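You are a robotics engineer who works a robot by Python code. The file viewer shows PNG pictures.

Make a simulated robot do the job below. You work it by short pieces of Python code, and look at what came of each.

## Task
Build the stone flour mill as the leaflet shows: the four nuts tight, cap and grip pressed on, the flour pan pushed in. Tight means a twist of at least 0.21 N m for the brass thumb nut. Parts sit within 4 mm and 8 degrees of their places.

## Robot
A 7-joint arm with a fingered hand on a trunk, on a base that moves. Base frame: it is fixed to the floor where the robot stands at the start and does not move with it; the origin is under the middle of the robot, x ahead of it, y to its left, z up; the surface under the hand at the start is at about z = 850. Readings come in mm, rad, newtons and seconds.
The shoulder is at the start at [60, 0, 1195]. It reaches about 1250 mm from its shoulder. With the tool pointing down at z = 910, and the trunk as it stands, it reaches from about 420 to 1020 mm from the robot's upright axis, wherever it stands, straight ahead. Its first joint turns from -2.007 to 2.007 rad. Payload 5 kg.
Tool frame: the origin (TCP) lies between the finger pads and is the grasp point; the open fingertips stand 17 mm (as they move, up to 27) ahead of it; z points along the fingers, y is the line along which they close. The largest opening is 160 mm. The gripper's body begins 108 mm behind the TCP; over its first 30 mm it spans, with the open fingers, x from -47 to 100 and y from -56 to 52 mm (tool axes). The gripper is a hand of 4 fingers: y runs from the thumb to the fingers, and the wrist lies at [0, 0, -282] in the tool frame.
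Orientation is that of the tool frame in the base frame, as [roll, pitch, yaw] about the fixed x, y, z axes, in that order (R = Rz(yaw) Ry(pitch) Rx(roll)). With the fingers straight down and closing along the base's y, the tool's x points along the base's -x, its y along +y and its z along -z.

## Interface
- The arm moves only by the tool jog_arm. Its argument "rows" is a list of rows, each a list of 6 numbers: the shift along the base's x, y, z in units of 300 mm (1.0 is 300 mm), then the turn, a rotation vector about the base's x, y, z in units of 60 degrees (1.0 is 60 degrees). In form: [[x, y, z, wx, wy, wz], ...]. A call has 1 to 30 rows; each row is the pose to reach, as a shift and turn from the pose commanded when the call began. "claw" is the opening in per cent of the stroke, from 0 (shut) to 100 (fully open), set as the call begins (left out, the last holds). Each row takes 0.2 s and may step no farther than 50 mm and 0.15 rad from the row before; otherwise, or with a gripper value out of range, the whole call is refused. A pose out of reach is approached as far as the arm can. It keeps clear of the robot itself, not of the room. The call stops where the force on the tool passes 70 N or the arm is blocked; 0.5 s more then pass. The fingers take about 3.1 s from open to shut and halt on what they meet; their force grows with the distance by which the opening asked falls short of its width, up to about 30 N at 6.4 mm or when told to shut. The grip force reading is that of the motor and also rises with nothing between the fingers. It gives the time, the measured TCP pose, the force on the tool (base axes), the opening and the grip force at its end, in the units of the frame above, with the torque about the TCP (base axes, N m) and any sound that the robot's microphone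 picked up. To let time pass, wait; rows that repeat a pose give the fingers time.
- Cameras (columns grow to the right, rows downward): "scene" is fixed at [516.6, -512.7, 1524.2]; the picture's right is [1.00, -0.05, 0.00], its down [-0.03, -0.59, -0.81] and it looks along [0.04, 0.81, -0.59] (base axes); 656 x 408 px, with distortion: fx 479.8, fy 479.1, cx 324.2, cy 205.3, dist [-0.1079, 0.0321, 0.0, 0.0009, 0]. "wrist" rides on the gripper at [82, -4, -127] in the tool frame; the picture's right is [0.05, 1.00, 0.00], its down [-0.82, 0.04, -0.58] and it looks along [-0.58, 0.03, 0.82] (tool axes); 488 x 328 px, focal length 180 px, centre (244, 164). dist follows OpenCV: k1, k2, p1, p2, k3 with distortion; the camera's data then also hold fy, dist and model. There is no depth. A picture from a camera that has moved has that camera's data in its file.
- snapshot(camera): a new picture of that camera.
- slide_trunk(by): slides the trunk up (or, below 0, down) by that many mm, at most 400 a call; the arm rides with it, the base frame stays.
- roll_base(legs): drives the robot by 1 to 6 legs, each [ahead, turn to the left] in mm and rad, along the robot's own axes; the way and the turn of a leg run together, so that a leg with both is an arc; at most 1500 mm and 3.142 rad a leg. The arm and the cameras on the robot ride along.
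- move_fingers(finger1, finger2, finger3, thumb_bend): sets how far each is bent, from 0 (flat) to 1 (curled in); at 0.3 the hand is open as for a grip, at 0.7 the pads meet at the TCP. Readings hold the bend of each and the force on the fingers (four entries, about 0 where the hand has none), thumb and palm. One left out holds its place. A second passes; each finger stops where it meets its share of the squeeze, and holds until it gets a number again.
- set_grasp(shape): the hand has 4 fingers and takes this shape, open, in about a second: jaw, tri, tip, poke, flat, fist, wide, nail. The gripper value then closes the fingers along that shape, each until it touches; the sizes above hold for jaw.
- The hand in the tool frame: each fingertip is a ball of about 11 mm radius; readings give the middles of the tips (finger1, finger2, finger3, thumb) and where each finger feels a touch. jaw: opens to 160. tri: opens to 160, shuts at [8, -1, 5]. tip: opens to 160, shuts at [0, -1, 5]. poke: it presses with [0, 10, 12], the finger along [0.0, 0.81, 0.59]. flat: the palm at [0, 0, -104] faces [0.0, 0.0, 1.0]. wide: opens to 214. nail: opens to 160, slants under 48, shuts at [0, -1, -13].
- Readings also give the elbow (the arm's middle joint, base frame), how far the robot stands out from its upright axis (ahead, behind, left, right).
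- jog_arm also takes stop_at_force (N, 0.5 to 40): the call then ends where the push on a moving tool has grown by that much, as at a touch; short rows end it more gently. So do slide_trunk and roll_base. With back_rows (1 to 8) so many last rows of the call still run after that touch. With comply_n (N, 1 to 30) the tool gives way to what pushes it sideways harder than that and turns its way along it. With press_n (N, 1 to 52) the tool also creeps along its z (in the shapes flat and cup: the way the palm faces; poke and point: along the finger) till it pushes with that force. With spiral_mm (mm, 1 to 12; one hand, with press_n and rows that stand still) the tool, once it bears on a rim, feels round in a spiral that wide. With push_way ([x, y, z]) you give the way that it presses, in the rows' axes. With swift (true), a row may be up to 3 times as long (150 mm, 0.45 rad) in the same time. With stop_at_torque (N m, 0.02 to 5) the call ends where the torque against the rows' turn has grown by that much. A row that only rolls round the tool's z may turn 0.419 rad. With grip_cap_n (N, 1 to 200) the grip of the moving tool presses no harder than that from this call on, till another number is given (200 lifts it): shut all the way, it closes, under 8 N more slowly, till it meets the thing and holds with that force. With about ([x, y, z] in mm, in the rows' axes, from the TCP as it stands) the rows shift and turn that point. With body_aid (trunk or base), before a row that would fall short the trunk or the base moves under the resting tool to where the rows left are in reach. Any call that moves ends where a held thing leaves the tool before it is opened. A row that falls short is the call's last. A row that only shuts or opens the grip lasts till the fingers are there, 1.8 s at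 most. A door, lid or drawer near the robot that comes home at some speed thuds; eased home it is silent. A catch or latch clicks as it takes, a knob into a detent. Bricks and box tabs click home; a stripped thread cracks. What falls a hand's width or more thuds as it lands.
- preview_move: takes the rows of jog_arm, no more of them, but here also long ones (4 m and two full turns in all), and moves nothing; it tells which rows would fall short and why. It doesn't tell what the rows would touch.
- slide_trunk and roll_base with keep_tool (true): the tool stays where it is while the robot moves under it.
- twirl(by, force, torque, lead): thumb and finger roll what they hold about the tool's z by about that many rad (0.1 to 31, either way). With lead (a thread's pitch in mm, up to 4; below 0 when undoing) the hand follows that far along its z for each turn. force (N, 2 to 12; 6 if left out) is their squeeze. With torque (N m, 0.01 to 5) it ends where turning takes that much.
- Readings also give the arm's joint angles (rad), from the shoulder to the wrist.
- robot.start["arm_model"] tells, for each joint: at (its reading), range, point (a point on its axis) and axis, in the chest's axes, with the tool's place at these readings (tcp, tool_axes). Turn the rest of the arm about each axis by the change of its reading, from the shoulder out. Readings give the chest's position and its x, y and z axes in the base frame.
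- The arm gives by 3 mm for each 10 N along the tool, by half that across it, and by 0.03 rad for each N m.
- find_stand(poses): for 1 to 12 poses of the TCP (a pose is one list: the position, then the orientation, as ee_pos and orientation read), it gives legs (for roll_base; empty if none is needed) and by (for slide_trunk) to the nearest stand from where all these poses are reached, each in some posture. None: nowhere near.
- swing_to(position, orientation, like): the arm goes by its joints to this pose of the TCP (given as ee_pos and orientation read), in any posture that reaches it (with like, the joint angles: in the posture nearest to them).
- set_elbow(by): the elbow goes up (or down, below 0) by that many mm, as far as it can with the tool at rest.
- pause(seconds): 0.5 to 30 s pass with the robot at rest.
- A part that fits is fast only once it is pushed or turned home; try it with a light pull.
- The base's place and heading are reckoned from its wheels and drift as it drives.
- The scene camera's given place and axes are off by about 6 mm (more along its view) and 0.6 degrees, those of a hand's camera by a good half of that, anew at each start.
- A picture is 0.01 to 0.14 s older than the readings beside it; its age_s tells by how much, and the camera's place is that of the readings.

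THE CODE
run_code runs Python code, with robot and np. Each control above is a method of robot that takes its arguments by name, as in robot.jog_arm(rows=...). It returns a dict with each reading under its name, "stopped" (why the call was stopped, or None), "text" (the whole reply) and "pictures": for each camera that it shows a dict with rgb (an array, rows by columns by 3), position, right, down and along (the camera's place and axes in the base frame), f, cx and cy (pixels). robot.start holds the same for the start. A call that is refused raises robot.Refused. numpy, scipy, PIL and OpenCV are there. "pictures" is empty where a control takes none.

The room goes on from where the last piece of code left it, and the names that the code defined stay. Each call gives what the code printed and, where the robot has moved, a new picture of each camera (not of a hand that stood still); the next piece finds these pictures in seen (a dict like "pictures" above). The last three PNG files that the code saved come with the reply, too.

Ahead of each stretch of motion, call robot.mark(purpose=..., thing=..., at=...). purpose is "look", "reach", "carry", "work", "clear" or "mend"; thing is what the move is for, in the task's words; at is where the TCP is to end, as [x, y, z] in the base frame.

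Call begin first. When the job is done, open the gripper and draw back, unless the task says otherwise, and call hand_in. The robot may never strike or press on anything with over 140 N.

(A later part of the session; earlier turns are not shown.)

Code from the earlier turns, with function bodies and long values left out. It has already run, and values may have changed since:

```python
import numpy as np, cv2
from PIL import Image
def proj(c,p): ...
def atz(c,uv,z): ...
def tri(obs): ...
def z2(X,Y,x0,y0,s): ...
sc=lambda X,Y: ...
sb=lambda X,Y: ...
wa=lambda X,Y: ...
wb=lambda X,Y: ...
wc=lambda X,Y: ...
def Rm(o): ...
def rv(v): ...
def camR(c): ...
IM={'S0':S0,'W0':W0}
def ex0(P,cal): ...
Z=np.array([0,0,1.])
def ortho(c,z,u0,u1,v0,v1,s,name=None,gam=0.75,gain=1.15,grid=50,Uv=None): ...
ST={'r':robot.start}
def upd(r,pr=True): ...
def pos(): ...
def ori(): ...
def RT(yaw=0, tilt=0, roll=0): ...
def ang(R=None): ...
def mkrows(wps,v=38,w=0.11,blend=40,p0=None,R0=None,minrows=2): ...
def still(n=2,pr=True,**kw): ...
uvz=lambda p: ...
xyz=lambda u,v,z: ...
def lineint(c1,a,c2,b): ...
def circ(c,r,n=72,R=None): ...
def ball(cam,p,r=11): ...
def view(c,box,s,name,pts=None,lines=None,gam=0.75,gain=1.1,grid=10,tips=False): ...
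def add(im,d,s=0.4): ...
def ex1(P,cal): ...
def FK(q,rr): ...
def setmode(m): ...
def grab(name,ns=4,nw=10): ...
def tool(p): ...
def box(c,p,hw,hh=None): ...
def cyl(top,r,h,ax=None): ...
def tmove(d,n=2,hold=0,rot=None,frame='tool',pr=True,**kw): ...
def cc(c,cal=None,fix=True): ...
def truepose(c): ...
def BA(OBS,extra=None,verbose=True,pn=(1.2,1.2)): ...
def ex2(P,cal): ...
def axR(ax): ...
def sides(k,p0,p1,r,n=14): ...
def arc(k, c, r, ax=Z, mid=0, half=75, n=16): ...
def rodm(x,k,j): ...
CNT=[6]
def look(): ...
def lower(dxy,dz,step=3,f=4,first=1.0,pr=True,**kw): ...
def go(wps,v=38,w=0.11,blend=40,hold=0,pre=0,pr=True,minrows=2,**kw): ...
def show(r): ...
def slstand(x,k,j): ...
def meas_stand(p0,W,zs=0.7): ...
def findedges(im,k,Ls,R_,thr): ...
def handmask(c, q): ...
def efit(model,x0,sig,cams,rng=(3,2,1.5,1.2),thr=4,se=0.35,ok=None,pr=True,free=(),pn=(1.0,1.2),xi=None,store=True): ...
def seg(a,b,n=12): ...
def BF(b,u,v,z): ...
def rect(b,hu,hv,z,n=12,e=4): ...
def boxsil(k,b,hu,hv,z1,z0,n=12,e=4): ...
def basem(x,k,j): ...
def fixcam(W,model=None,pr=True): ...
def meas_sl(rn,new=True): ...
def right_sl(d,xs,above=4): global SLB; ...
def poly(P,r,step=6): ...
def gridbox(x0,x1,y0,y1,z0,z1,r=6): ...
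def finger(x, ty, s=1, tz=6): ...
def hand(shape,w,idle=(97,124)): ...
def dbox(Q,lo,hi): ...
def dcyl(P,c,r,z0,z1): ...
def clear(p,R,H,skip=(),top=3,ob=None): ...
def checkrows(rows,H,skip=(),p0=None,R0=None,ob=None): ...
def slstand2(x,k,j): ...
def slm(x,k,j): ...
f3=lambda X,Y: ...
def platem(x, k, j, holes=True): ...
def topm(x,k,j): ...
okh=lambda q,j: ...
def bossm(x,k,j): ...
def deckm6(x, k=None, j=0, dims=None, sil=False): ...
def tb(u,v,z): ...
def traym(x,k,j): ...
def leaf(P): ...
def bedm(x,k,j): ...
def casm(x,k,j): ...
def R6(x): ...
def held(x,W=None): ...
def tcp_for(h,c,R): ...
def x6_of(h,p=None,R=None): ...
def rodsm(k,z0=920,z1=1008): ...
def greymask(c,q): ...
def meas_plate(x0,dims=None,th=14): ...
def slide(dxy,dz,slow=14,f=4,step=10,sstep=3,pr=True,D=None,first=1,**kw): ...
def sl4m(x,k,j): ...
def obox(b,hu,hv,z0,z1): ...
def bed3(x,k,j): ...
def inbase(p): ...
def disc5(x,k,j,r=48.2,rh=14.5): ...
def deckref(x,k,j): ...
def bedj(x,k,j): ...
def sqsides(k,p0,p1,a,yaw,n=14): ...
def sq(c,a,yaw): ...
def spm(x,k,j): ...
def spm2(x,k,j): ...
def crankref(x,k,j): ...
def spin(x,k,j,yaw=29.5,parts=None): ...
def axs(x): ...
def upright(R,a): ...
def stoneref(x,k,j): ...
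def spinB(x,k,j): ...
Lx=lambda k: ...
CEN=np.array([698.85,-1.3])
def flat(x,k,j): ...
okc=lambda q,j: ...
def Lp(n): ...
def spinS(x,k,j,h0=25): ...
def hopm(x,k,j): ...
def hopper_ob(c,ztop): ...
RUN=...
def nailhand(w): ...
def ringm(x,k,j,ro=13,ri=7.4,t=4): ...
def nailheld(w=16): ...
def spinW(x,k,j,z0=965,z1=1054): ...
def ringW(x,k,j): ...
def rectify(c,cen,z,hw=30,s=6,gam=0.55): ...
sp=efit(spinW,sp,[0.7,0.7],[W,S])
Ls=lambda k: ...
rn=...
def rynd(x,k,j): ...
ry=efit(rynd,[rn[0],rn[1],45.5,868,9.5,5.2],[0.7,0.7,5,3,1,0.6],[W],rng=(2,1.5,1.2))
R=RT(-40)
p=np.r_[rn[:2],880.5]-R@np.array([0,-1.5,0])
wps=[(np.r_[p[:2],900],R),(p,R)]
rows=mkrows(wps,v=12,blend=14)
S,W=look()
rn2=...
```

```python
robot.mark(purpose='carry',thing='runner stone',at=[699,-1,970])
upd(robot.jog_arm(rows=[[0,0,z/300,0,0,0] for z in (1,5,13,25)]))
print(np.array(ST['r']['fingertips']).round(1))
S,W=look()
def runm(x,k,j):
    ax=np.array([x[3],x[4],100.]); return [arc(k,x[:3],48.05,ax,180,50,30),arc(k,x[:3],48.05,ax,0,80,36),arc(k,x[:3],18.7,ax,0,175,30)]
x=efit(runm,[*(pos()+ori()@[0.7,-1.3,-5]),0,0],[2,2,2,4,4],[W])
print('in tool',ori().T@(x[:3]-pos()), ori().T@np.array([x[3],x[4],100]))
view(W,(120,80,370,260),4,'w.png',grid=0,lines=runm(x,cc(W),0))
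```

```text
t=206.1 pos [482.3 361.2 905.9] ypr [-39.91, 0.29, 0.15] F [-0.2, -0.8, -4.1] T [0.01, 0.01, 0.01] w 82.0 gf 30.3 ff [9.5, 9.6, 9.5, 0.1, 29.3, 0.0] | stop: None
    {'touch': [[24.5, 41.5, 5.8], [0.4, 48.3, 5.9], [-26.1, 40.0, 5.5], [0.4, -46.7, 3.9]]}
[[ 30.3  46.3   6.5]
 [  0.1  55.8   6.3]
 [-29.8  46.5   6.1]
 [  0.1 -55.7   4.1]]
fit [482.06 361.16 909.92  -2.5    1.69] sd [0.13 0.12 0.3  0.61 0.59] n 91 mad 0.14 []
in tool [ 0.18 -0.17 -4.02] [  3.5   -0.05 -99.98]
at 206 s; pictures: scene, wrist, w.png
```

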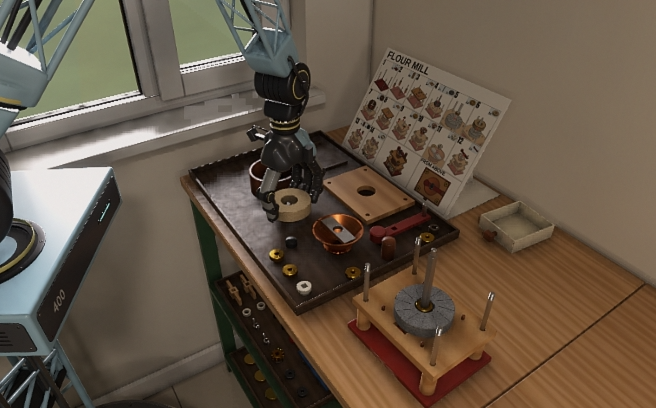

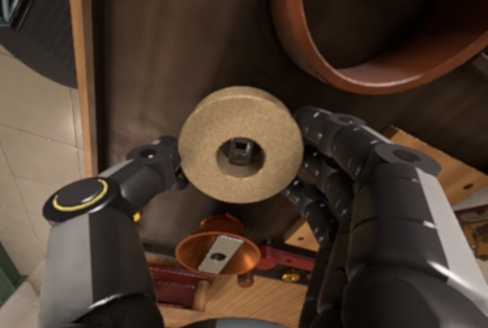

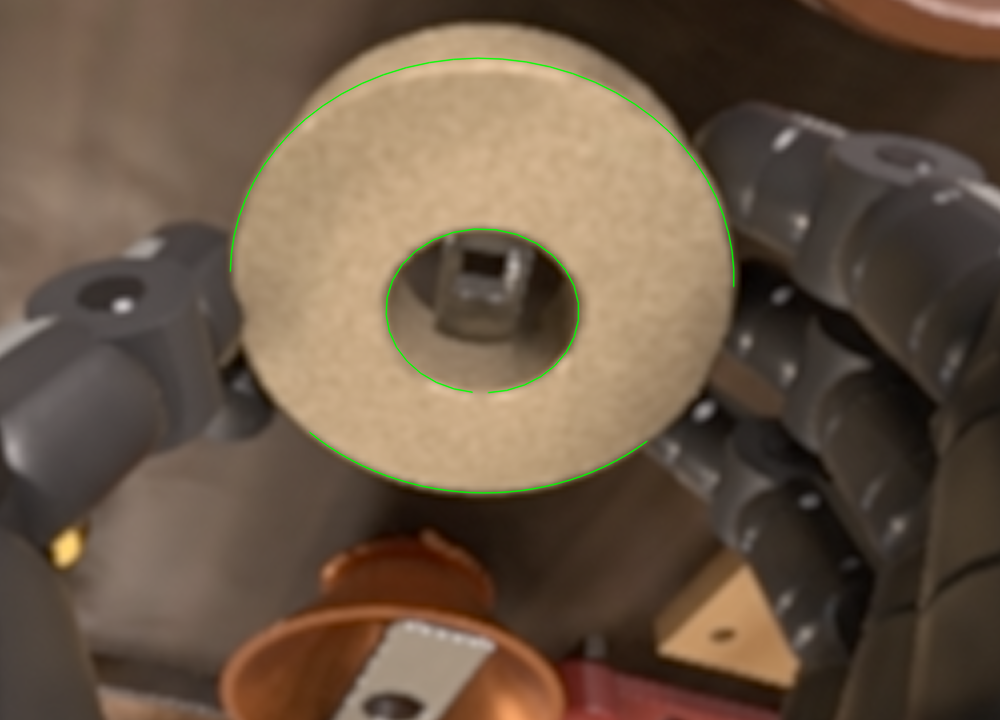

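```python
Wp=IM['W%d'%(CNT[0]-1)]
xb=efit(runm,[*rn2[:3],0,0],[2,2,2,4,4],[Wp]); print('on floor (bias)',Wp['R'].T@(xb[:3]-Wp['tcp']),Wp['R'].T@np.array([xb[3],xb[4],100]))
def rynd2(x,k,j):
    b=[x[0],x[1],x[2]]; z=x[3]; hw=x[4]; hh=x[5]
    L=[seg(BF(b,s*hw,-8,z),BF(b,s*hw,5,z),14) for s in (1,-1)]
    L+=[seg(BF(b,s*hh,0,z),BF(b,s*hh,3.5,z),5) for s in (1,-1)]+[seg(BF(b,-3.3,hh,z),BF(b,3.3,hh,z),7)]
    return L
o=[]
for Wk,c in ((IM['W%d'%(CNT[0]-2)],np.array([481.43,360.7,884.7])),(Wp,rn2),(W,x)):
    y=efit(rynd2,[c[0],c[1],44,c[2]-17,9.5,4.9],[0.7,0.7,5,2,0.3,0.3],[Wk],rng=(2,1.5,1.2),thr=2)
    o.append(view(Wk,(222,135,260,167),12,None,lines=rynd2(y,0,0),grid=0,gam=0.55))
Image.fromarray(np.hstack(o)).save('w.png')
```

```text
fit [480.79 359.28 882.93  -1.97   0.56] sd [0.12 0.13 0.3  0.6  0.58] n 92 mad 0.12 []
on floor (bias) [ 0.21 -1.49 -3.94] [  2.38  -0.57 -99.99]
fit [481.41 360.86  44.27 867.12   9.56   4.75] sd [0.46 0.38 1.23 1.05 0.12 0.14] n 45 mad 0.09 []
fit [480.5  359.79  44.49 866.57   9.5    4.82] sd [0.45 0.38 1.22 1.05 0.12 0.14] n 45 mad 0.11 []
fit [482.11 361.21  43.83 892.65   9.42   4.87] sd [0.46 0.37 1.27 1.05 0.12 0.15] n 42 mad 0.11 []
at 206 s; pictures: w.png
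```

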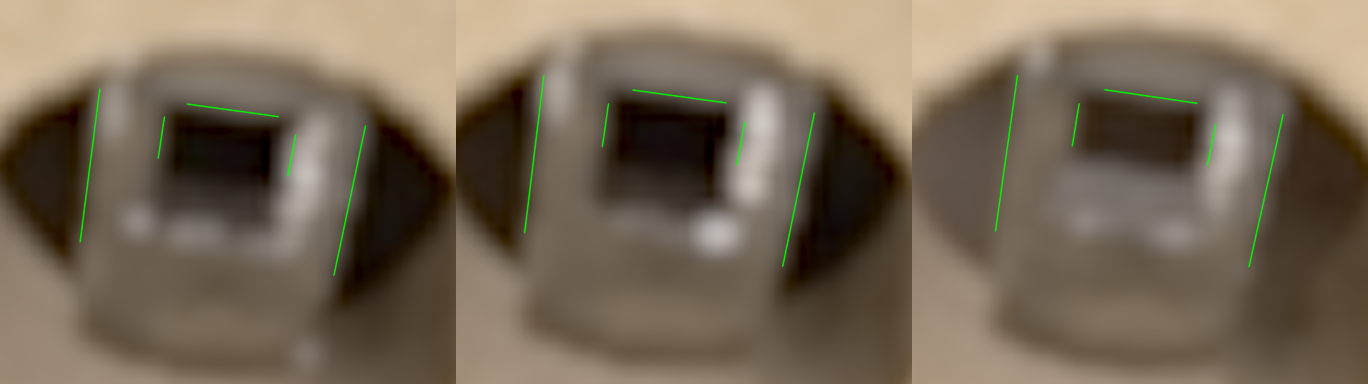

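```python
def spinY(x,k,j,z0=962,z1=1053):
    b=np.r_[CEN,938]; t=np.r_[x[:2],1069]; P=lambda z:b+(t-b)*(z-938)/131
    return sqsides(k,P(z0),P(z1),x[3],x[2],30)
for nm in ['R5',str(CNT[0]-8),str(CNT[0]-7)]:
    Wk,Sk=IM['W'+nm],IM['S'+nm]; print(nm,Wk['tcp'])
    if 'fix' in Wk: y=efit(spinY,[*CEN,32,4.85],[1,1,8,0.05],[Wk,Sk])
y=efit(spinY,[*CEN,32,4.85],[1,1,8,0.05],[S])
Wk=IM['WR5']
a=view(Wk,(222,110,254,152),18,None,grid=0,lines=[sq(np.r_[sp,1057.5],5,31.9)]); b=view(S,box(S,np.r_[CEN,1050],16,21),18,None,grid=0); c=view(Wk,(222,110,254,152),18,None,grid=0)
Image.fromarray(np.hstack([c[:750],a[:750],b[:750]])).save('w.png')
```

```text
R5 [ 699.3   -0.9 1089. ]
fit [699.06  -1.98  31.83   4.81] sd [0.31 0.33 1.53 0.05] n 106 mad 0.21 []
49 [510.  220.  913.7]
50 [ 697.7   -1.5 1079.2]
fit [699.24  -1.34  35.94   4.83] sd [0.32 0.36 1.46 0.05] n 100 mad 0.18 []
fit [699.31  -1.43  42.61   4.83] sd [0.39 0.94 3.57 0.05] n 57 mad 0.1 []
at 206 s; pictures: w.png
```

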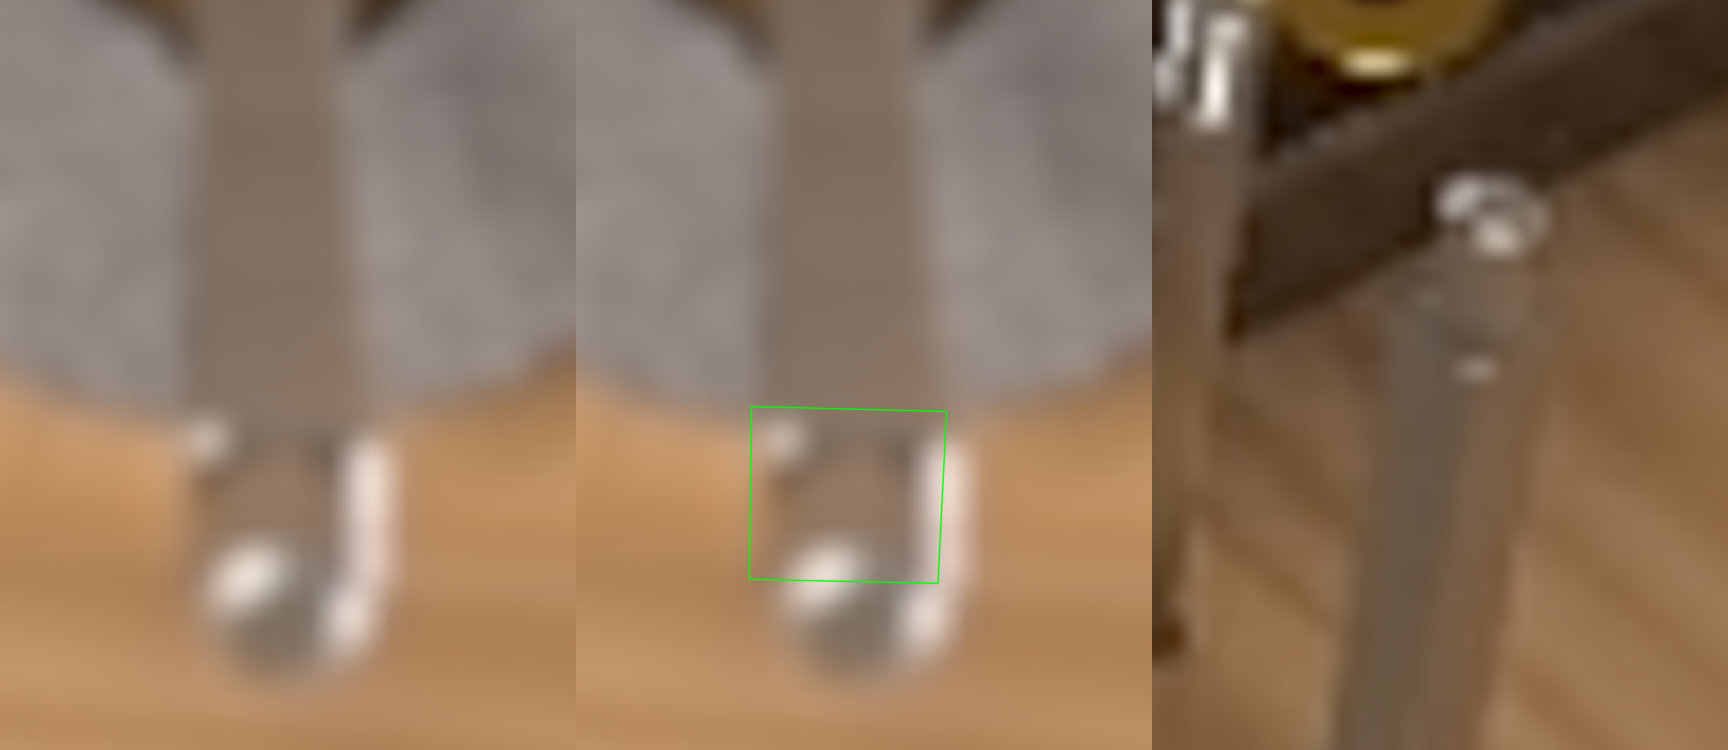

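```python
hrun=np.array([0.45,-0.25,20.]); sp=np.array([699.15,-1.65])
R=RT(-52.1,-0.4,0); p=np.r_[sp,1079]-R@hrun
Hh=np.vstack([hand('jaw',92)]+[np.c_[circ([0,0,z],44,24),np.full(25,4.)] for z in (0,17)]+[[0,0,17,4]])
wps=[(np.array([495,340,1010.]),RT(-41)),(np.array([630,105,1118.]),RT(-49)),(p+[-5,8,10],R),(p,R)]
rows=mkrows(wps,v=38,blend=[70,50,6]); print(len(rows),checkrows(rows,Hh,skip=('runner',)))
go(wps,v=38,blend=[70,50,6])
S,W=look()
fixcam(W,deckref); tp,tR=truepose(W); c=tp+tR@hrun; print(c,'offset',sp-c[:2],np.round(ang(tR),2))
view(W,(100,20,380,260),4,'w.png',grid=0,lines=deckref(0,cc(W),0)+[circ(tp+tR@[0.7,-0.1,-5.1],48.05,R=tR)]+spinW(sp,cc(W),0,955,1030))
view(S,box(S,np.r_[CEN,1060],60,60),7,'s.png',grid=0,lines=[circ(c,48.05)])
```

```text
16 [(8.0, 15, 'spindle', [0, 0, 17]), (14.7, 14, 'spindle', [0, 0, 17]), (15.1, 0, 'casing', [30, 60, -2])]
t=209.6 pos [ 702.    -4.  1095.5] ypr [-52.17, 0.4, -0.15] F [-0.4, -0.1, -4.7] T [0.0, -0.01, 0.01] w 81.8 gf 29.8 ff [10.5, 9.4, 10.3, 0.0, 28.7, 0.0] | stop: None
    {'touch': [[26.7, 40.7, 6.0], [0.8, 47.4, 5.7], [-25.7, 39.5, 6.3], [-0.1, -47.6, 3.5]]}
fit [0.] sd [1.] n 99 mad 0.32 [[-0.08, 1.07, -0.74]]
[ 701.31   -2.63 1074.76] offset [-2.16  0.98] [-52.14   0.46  -0.14]
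at 210 s; pictures: scene, wrist, w.png, s.png
```

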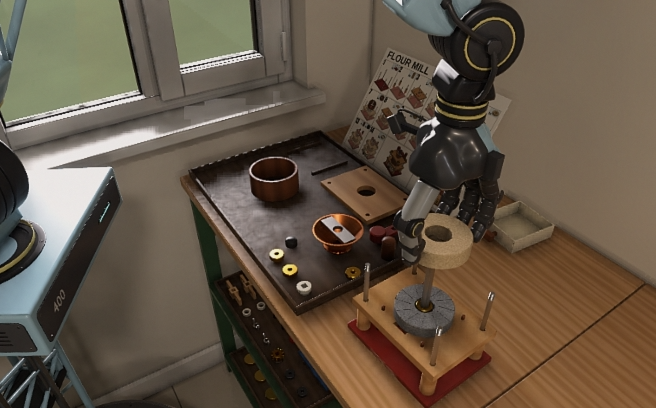

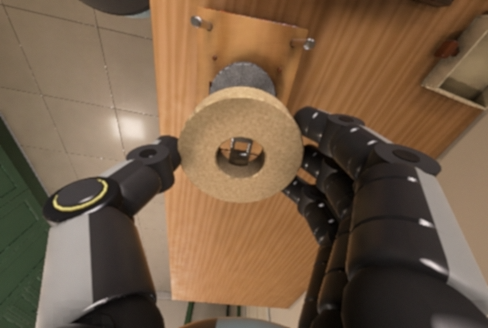

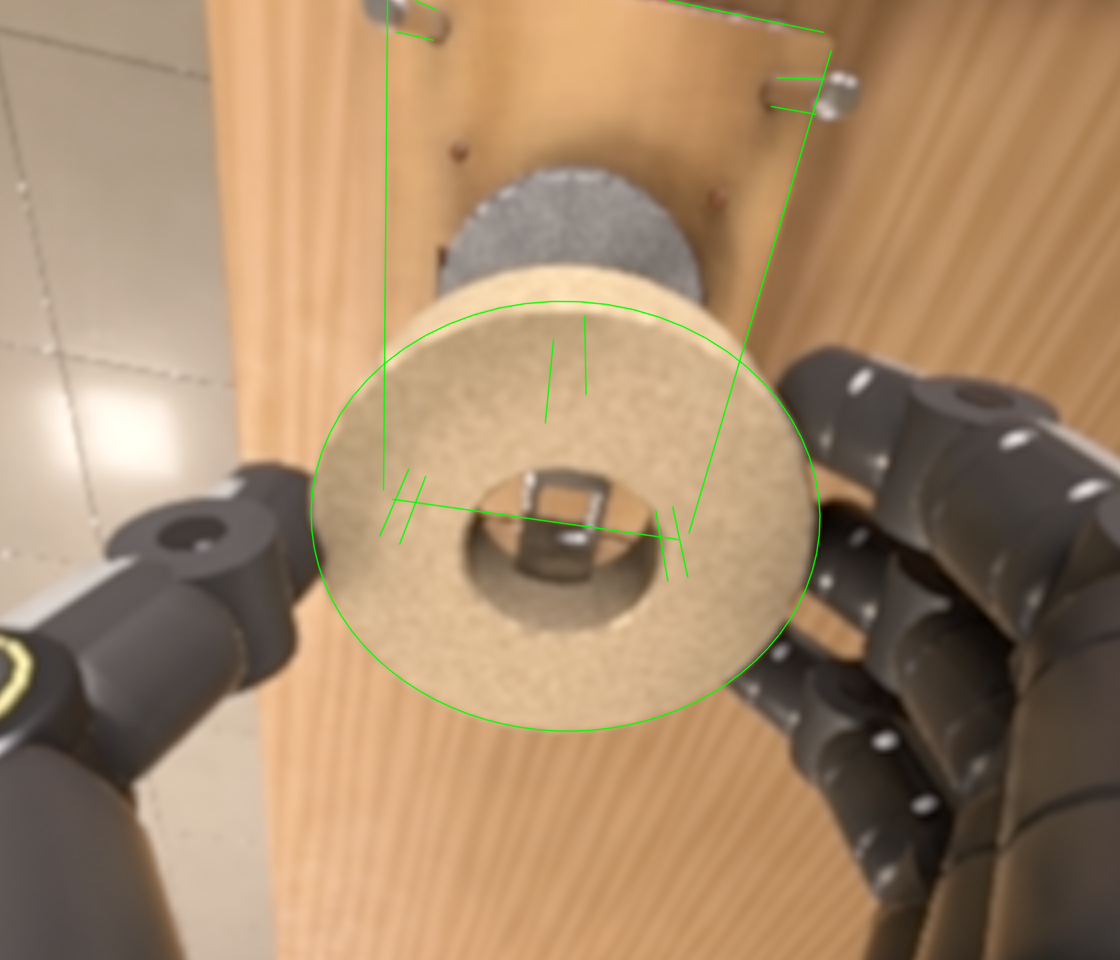

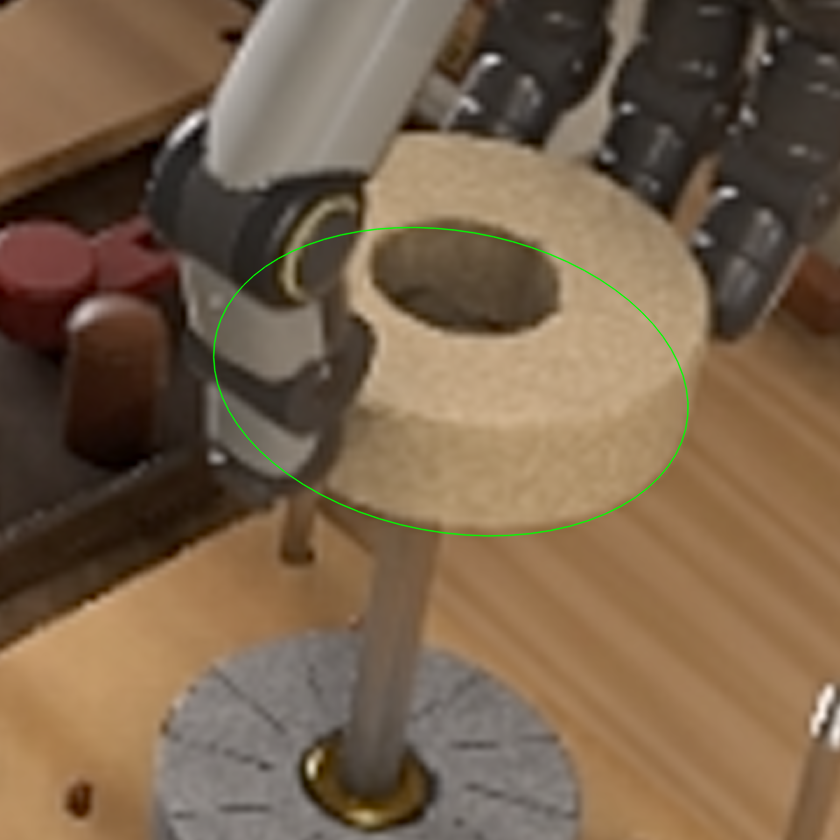

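```python
def runJ(x,k,j):
    ax=np.array([x[3],x[4],100.]); ax/=np.linalg.norm(ax); c=np.array(x[:3]); b=c-ax*x[5]
    if j==0: return [arc(k,c,48.05,ax,180,50,24),arc(k,b,48.05,ax,0,32,20),arc(k,c,18.6,ax,0,175,30)]
    return [arc(k,c,48.05,ax,140,62,24),arc(k,c,48.05,ax,20,45,20),arc(k,b,48.05,ax,20,50,24),arc(k,c,18.6,ax,0,175,30)]
x=efit(runJ,[*(tp+tR@[0.7,-0.1,-5.1]),0,0,24],[2,2,2,3,3,1.5],[W,S],ok=lambda q,j:handmask(W,q) if j==0 else greymask(S,q))
ax=np.array([x[3],x[4],100.]); ax/=np.linalg.norm(ax); b=x[:3]-ax*x[5]; print('bottom',b,'offset',sp-b[:2],'in tool',tR.T@(b-tp))
view(S,box(S,np.r_[CEN,1080],50,40),9,'s.png',grid=0,lines=runJ(x,cc(S),1)+spinW(sp,cc(S),0,960,1030))
```

```text
fit [ 700.87   -1.99 1100.12    1.1     0.87   24.  ] sd [0.17 0.13 0.17 0.58 0.44 0.35] n 136 mad 0.23 []
bottom [ 700.61   -2.2  1076.12] offset [-1.46  0.55] in tool [ 1.23 -0.55 18.65]
at 210 s; pictures: s.png
```

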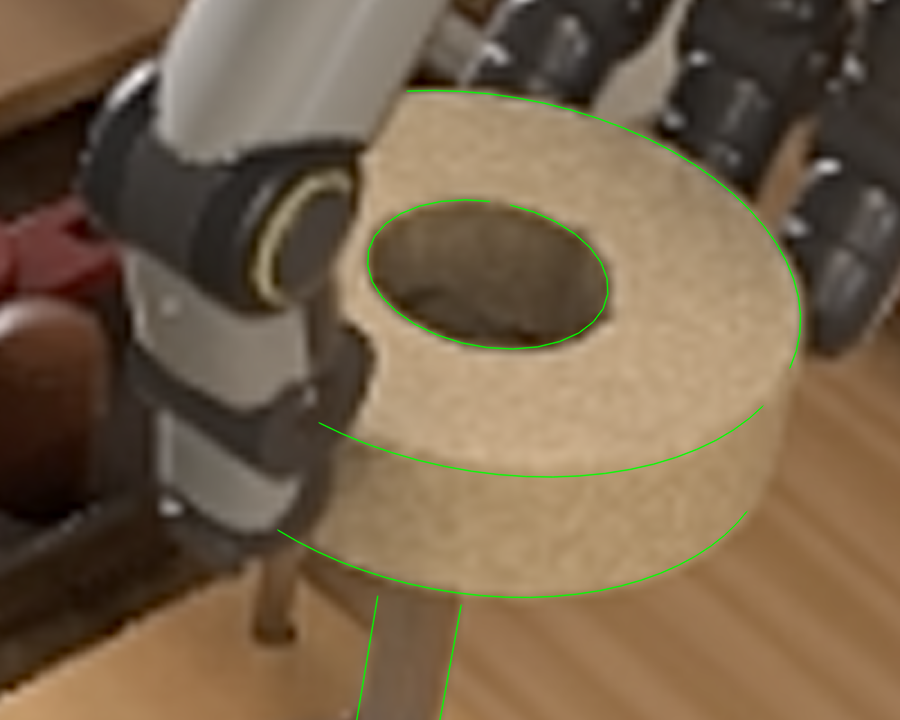

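```python
hrun=tR.T@(b-tp)
rows=[[-1.6/300,0.7/300,-z/300,0,0,0] for z in (1,4,7,10,13,16)]
upd(robot.jog_arm(rows=rows,stop_at_force=3))
S,W=look()
fixcam(W,deckref); tp,tR=truepose(W); c=tp+tR@hrun; print(c,'offset',sp-c[:2],np.round(ang(tR),2))
x=efit(runJ,[*(c+Z*24),0,0,24],[2,2,2,3,3,0.3],[W,S],ok=lambda q,j:handmask(W,q) if j==0 else greymask(S,q))
ax=np.array([x[3],x[4],100.]); ax/=np.linalg.norm(ax); b=x[:3]-ax*x[5]; print('bottom',b,'offset',sp-b[:2],'in tool',tR.T@(b-tp))
a=view(W,(217,130,265,180),16,None,grid=0,lines=[circ(np.r_[sp,1069],4)],gam=0.55); a2=view(W,(217,130,265,180),16,None,grid=0,gam=0.55)
Image.fromarray(np.hstack([a,a2])).save('w.png')
```

```text
t=211.3 pos [ 699.2    0.1 1081.4] ypr [-52.0, 0.23, -0.21] F [-0.3, 0.1, -5.1] T [-0.01, 0.01, 0.01] w 81.8 gf 30.1 ff [10.6, 9.5, 10.3, 0.1, 28.8, 0.0] | stop: None
    {'touch': [[26.0, 41.1, 5.8], [0.2, 48.0, 5.8], [-26.4, 40.5, 5.5], [0.3, -47.5, 3.8]]}
fit [0.] sd [1.] n 112 mad 0.45 [[0.16, -0.56, 0.11]]
[ 698.07    0.18 1062.87] offset [ 1.08 -1.83] [-51.94   0.21  -0.22]
fit [ 698.38    0.15 1085.68   -0.13    1.85   24.17] sd [0.14 0.12 0.15 0.56 0.41 0.23] n 144 mad 0.17 []
bottom [ 698.41   -0.3  1061.52] offset [ 0.74 -1.35] in tool [ 0.64 -0.57 20.  ]
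at 211 s; pictures: scene, wrist, w.png
```

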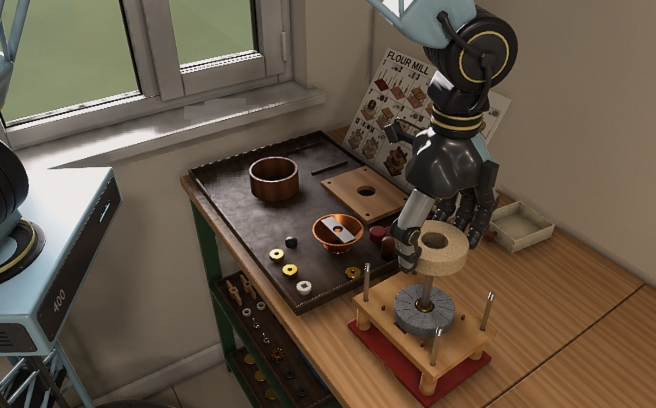

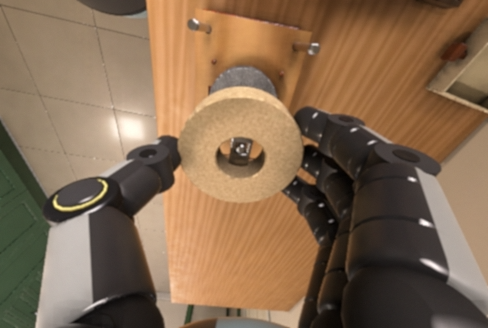

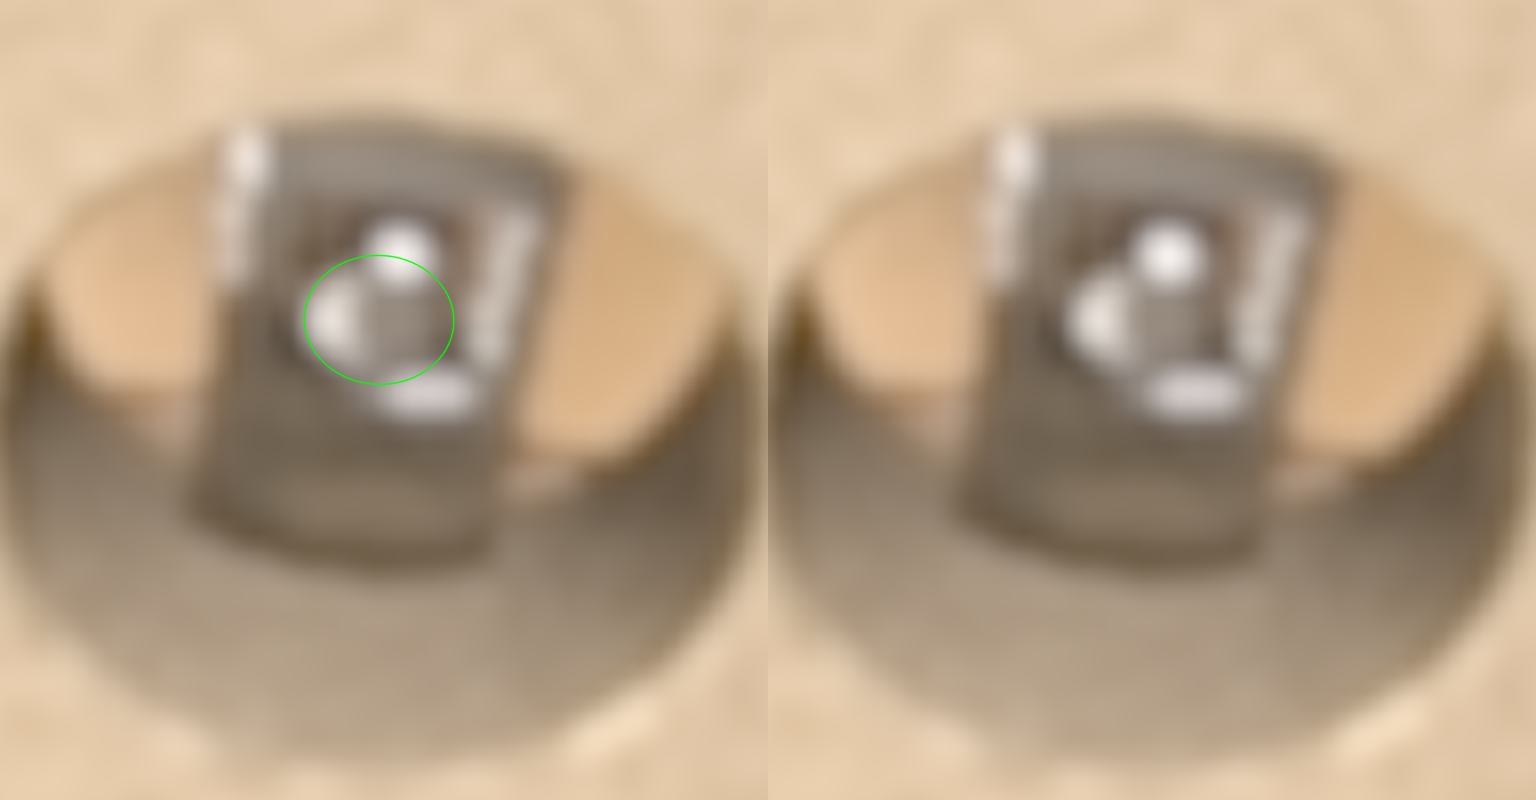

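```python
slide((0.2,-0.35),104,slow=14,f=5,step=10,sstep=2.5)
S,W=look()
view(W,(120,60,370,300),4,'w.png',grid=0)
view(S,(370,205,500,345),7,'s.png',grid=0)
```

```text
t=216.7 pos [698.6  -1.3 976.6] ypr [-52.0, 0.11, -0.21] F [1.0, -0.3, -4.6] T [0.01, -0.01, 0.02] w 81.8 gf 29.9 ff [10.7, 9.5, 10.6, 0.1, 28.7, 0.1] | stop: None
    {'touch': [[26.0, 40.9, 5.7], [0.8, 48.2, 5.8], [-25.9, 39.0, 5.6], [0.5, -47.1, 3.9]]}
at 217 s; pictures: scene, wrist, w.png, s.png
```

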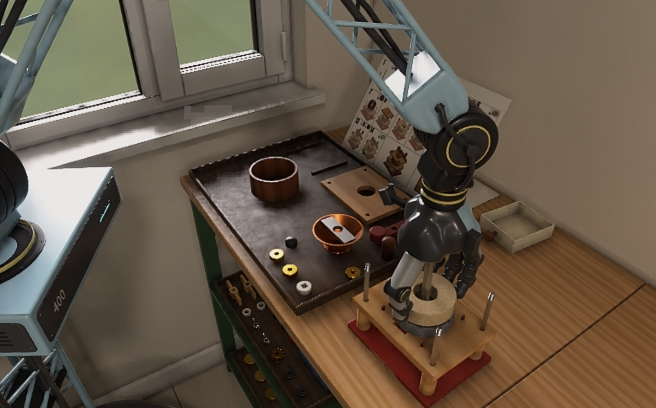

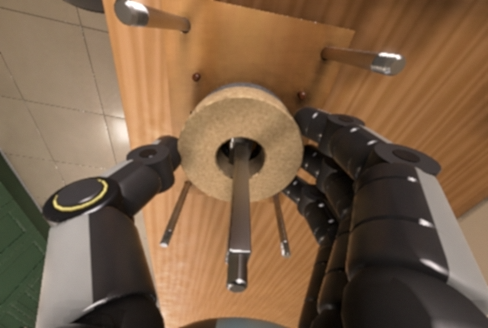

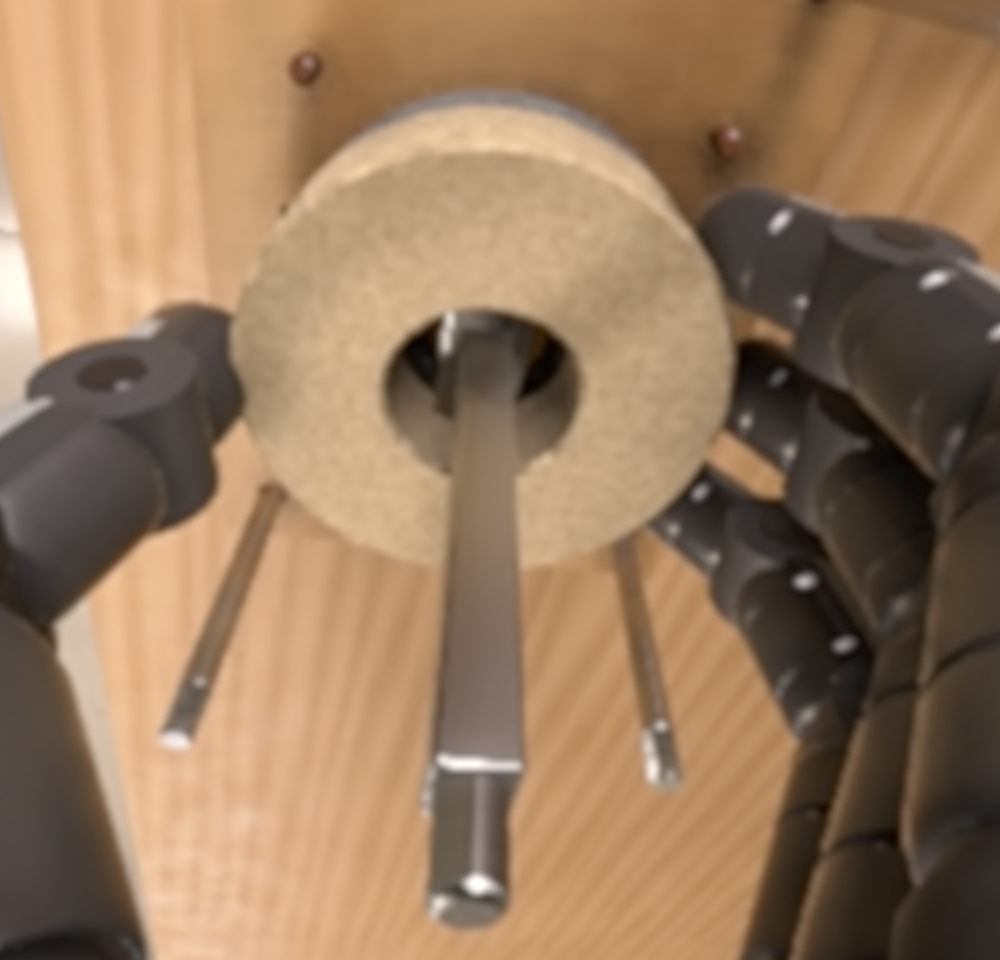

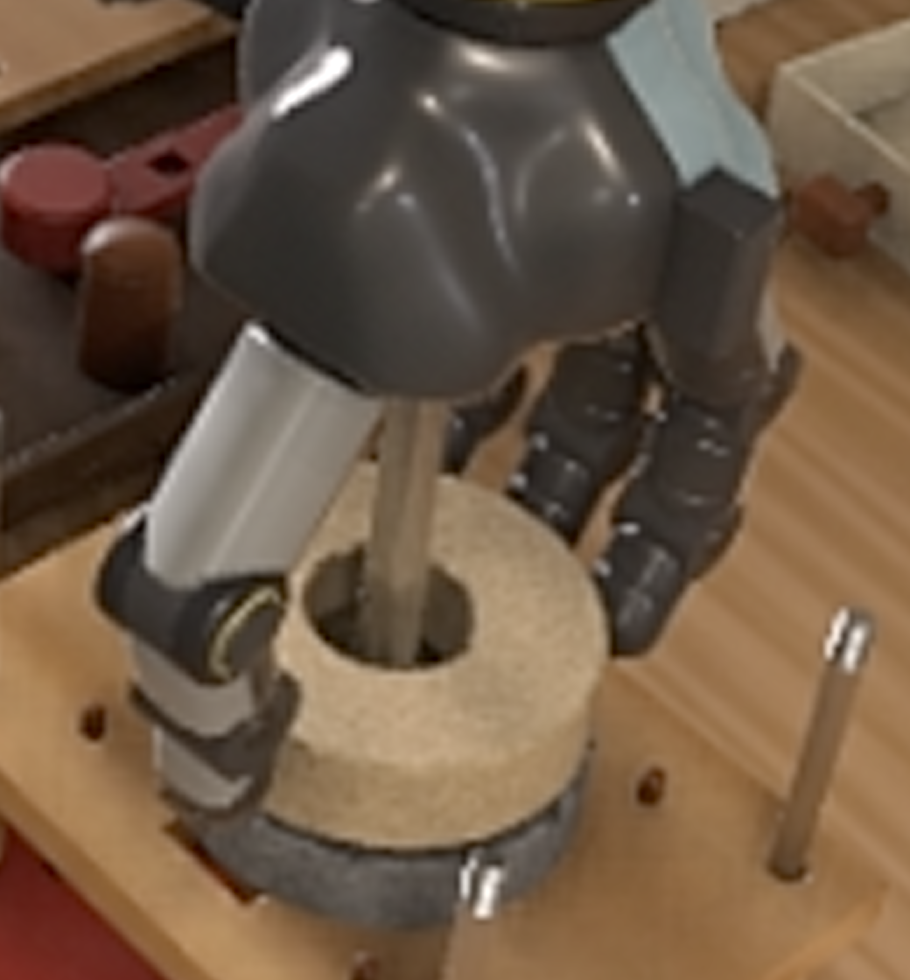

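```python
upd(robot.jog_arm(rows=[[0,0,-z/300,0,0,0] for z in (2,4,5.5,7,8.5)],stop_at_force=4.5))
S,W=look()
fixcam(W,deckref); tp,tR=truepose(W)
x=efit(runJ,[*(tp+tR@[0.7,-0.5,-4.5]),0,0,24],[2,2,2,3,3,0.3],[W,S],ok=lambda q,j:handmask(W,q) if j==0 else greymask(S,q))
view(S,(370,235,500,345),7,'s.png',grid=0)
```

```text
t=218.2 pos [698.7  -1.1 974.4] ypr [-52.23, 0.34, -0.03] F [1.0, -0.2, -1.9] T [0.02, -0.02, -0.02] w 81.7 gf 30.1 ff [11.1, 9.8, 10.9, 0.0, 29.2, 0.0] | stop: stopped in row 5: the force on the tool changed by as much as was asked; the commanded pose now lies on the row's line, as far along as the tool got
    {'touch': [[26.8, 41.1, 6.3], [-0.3, 48.0, 5.8], [-26.4, 40.0, 6.5], [-0.2, -47.1, 4.2]]}
fit [0.] sd [1.] n 122 mad 0.33 [[0.34, -0.66, 0.4]]
fit [698.64  -0.82 978.99  -0.19   1.63  23.97] sd [0.14 0.12 0.2  0.59 0.53 0.26] n 122 mad 0.21 []
at 218 s; pictures: scene, wrist, s.png
```

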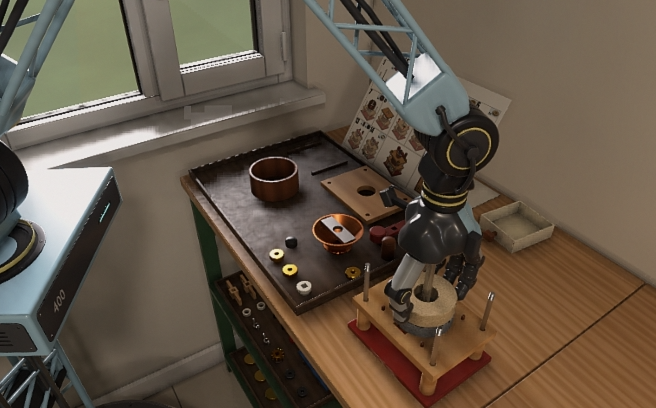

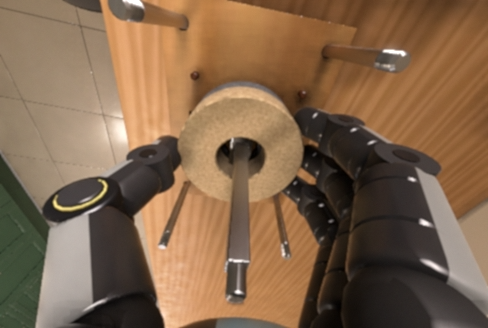

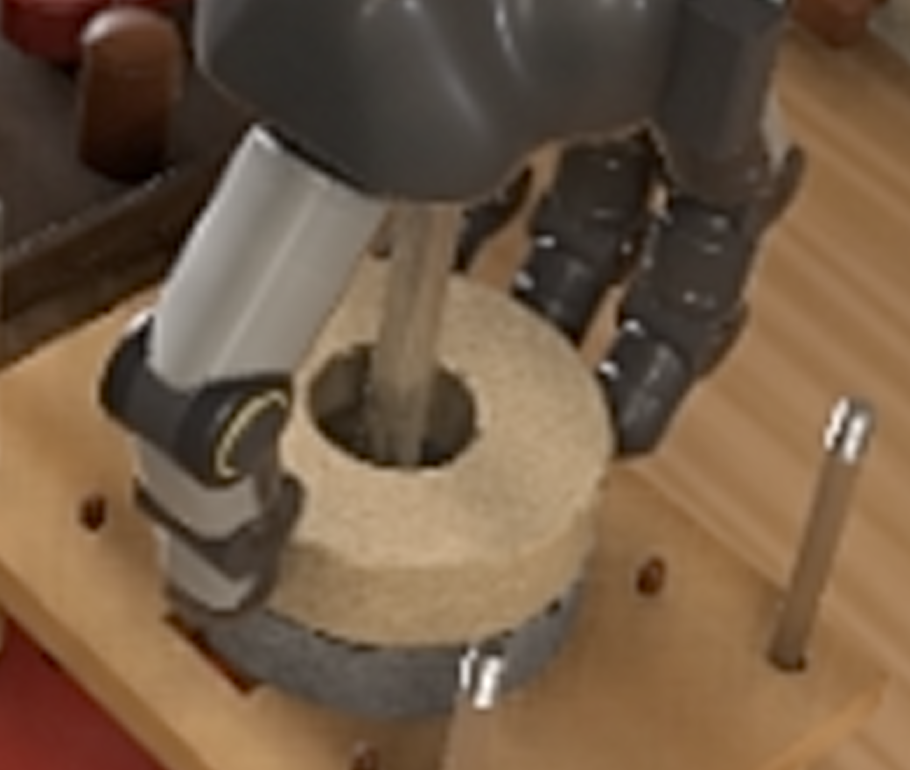

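```python
robot.mark(purpose='clear',thing='runner stone',at=[699,-1,1100])
upd(robot.jog_arm(rows=[[0,0,z/300,0,0,0] for z in (0,0,3,16,45,80,112,126)],claw=95))
S,W=look()
fixcam(W,deckref); tp,tR=truepose(W)
def runS(x,k,j):
    ax=np.array([x[3],x[4],100.]); ax/=np.linalg.norm(ax); c=np.array(x[:3]); b=c-ax*24
    if j==0: return [arc(k,c,48.05,ax,0,150,50),arc(k,c,18.6,ax,0,140,24)]
    return [arc(k,c,48.05,ax,110,55,24),arc(k,c,48.05,ax,-110,55,24),arc(k,c,48.05,ax,0,50,20),arc(k,b,48.05,ax,0,60,24),arc(k,c,18.6,ax,0,140,24)]
x=efit(runS,[*CEN,978,0,0],[2,2,2,3,3],[W,S])
view(S,(370,235,500,345),7,'s.png',grid=0,lines=[arc(cc(S),np.r_[699,-1,950.5],48.2,Z,0,80),arc(cc(S),np.r_[699,-1,930.4],48.2,Z,0,80)])
view(W,(170,10,310,170),6,'w.png',grid=0)
```

```text
t=222.0 pos [ 700.6   -3.1 1100.3] ypr [-52.06, 0.23, -0.15] F [-0.5, 0.0, 0.3] T [0.02, 0.01, -0.01] w 152.0 gf 0.1 ff [0.1, 0.0, 0.0, 0.0, 0.0, 0.0] | stop: None
fit [0.] sd [1.] n 131 mad 0.21 [[-0.87, 0.23, -1.52]]
fit [698.73  -0.65 978.54   1.02   1.06] sd [0.12 0.13 0.21 0.73 0.6 ] n 181 mad 0.22 []
at 222 s; pictures: scene, wrist, s.png, w.png
```

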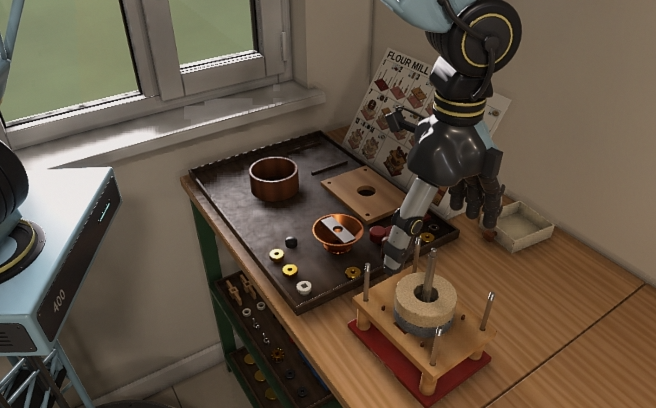

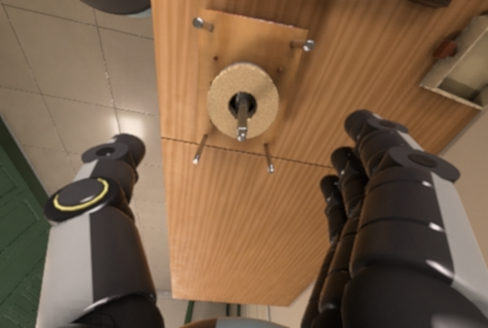

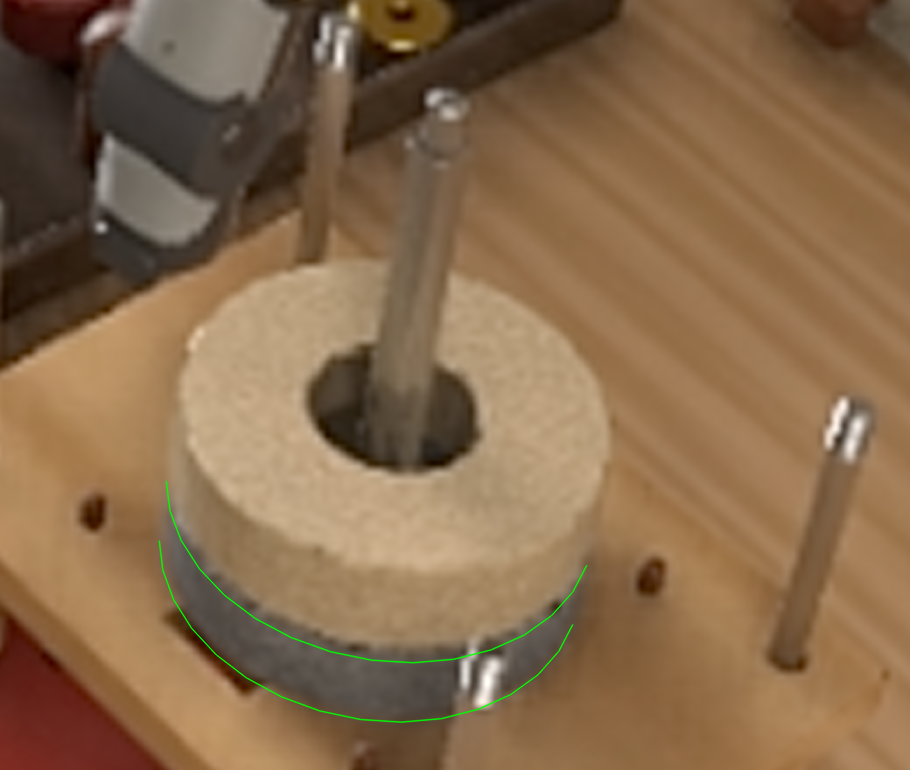

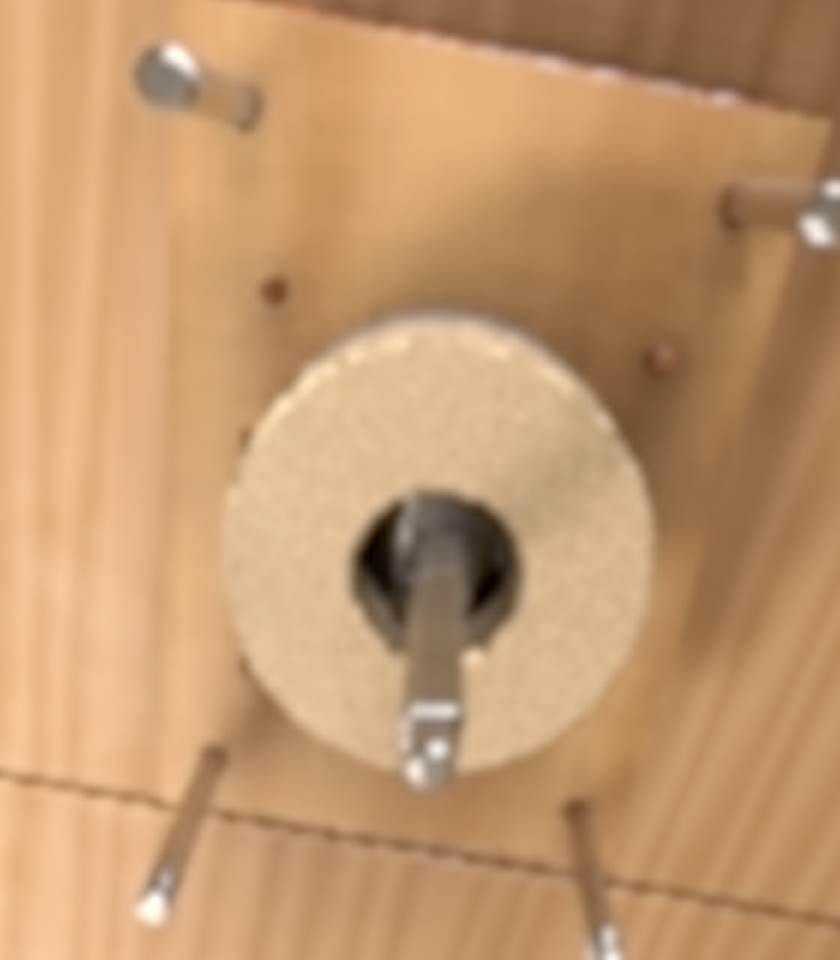

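```python
for n in range(30,CNT[0]+1):
    if 'S%d'%n in IM and 'tcp' in IM['S%d'%n]: print(n,IM['S%d'%n]['tcp'].round(),end='; ')
ids=[n for n in range(30,48) if 'S%d'%n in IM]
o=[view(IM['S%d'%n],box(S,np.r_[CEN,948],22,18),6,None,grid=0) for n in ids]
o=[a[:210,:260] for a in o]
for a,n in zip(o,ids): cv2.putText(a,str(n),(5,20),0,0.7,(0,255,0),2)
while len(o)%6: o.append(o[-1]*0)
Image.fromarray(np.vstack([np.hstack(o[i:i+6]) for i in range(0,len(o),6)])).save('w.png')
```

```text
30 [ 699.   -4. 1031.]; 31 [ 698.   -4. 1008.]; 32 [698.  -4. 929.]; 33 [385. 597. 910.]; 34 [384. 600. 879.]; 35 [386. 597. 897.]; 36 [695.   0. 969.]; 37 [699.  -2. 950.]; 38 [ 795.  292. 1037.]; 39 [796. 294. 954.]; 40 [794. 292. 993.]; 41 [ 698.    1. 1048.]; 42 [ 697.    0. 1026.]; 43 [ 697.    0. 1026.]; 44 [513. 222. 915.]; 45 [513. 222. 915.]; 46 [509. 217. 867.]; 47 [511. 220. 862.]; 48 [510. 221. 860.]; 49 [510. 220. 914.]; 50 [ 698.   -2. 1079.]; 51 [ 698.    2. 1060.]; 52 [699.   0. 975.]; 53 [ 699.   -1. 1089.]; 54 [500. 344. 915.]; 55 [480. 362. 882.]; 56 [482. 360. 879.]; 57 [482. 361. 906.]; 58 [ 702.   -4. 1096.]; 59 [ 699.    0. 1081.]; 60 [699.  -1. 977.]; 61 [699.  -1. 974.]; 62 [ 701.   -3. 1100.];
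at 222 s; pictures: w.png
```

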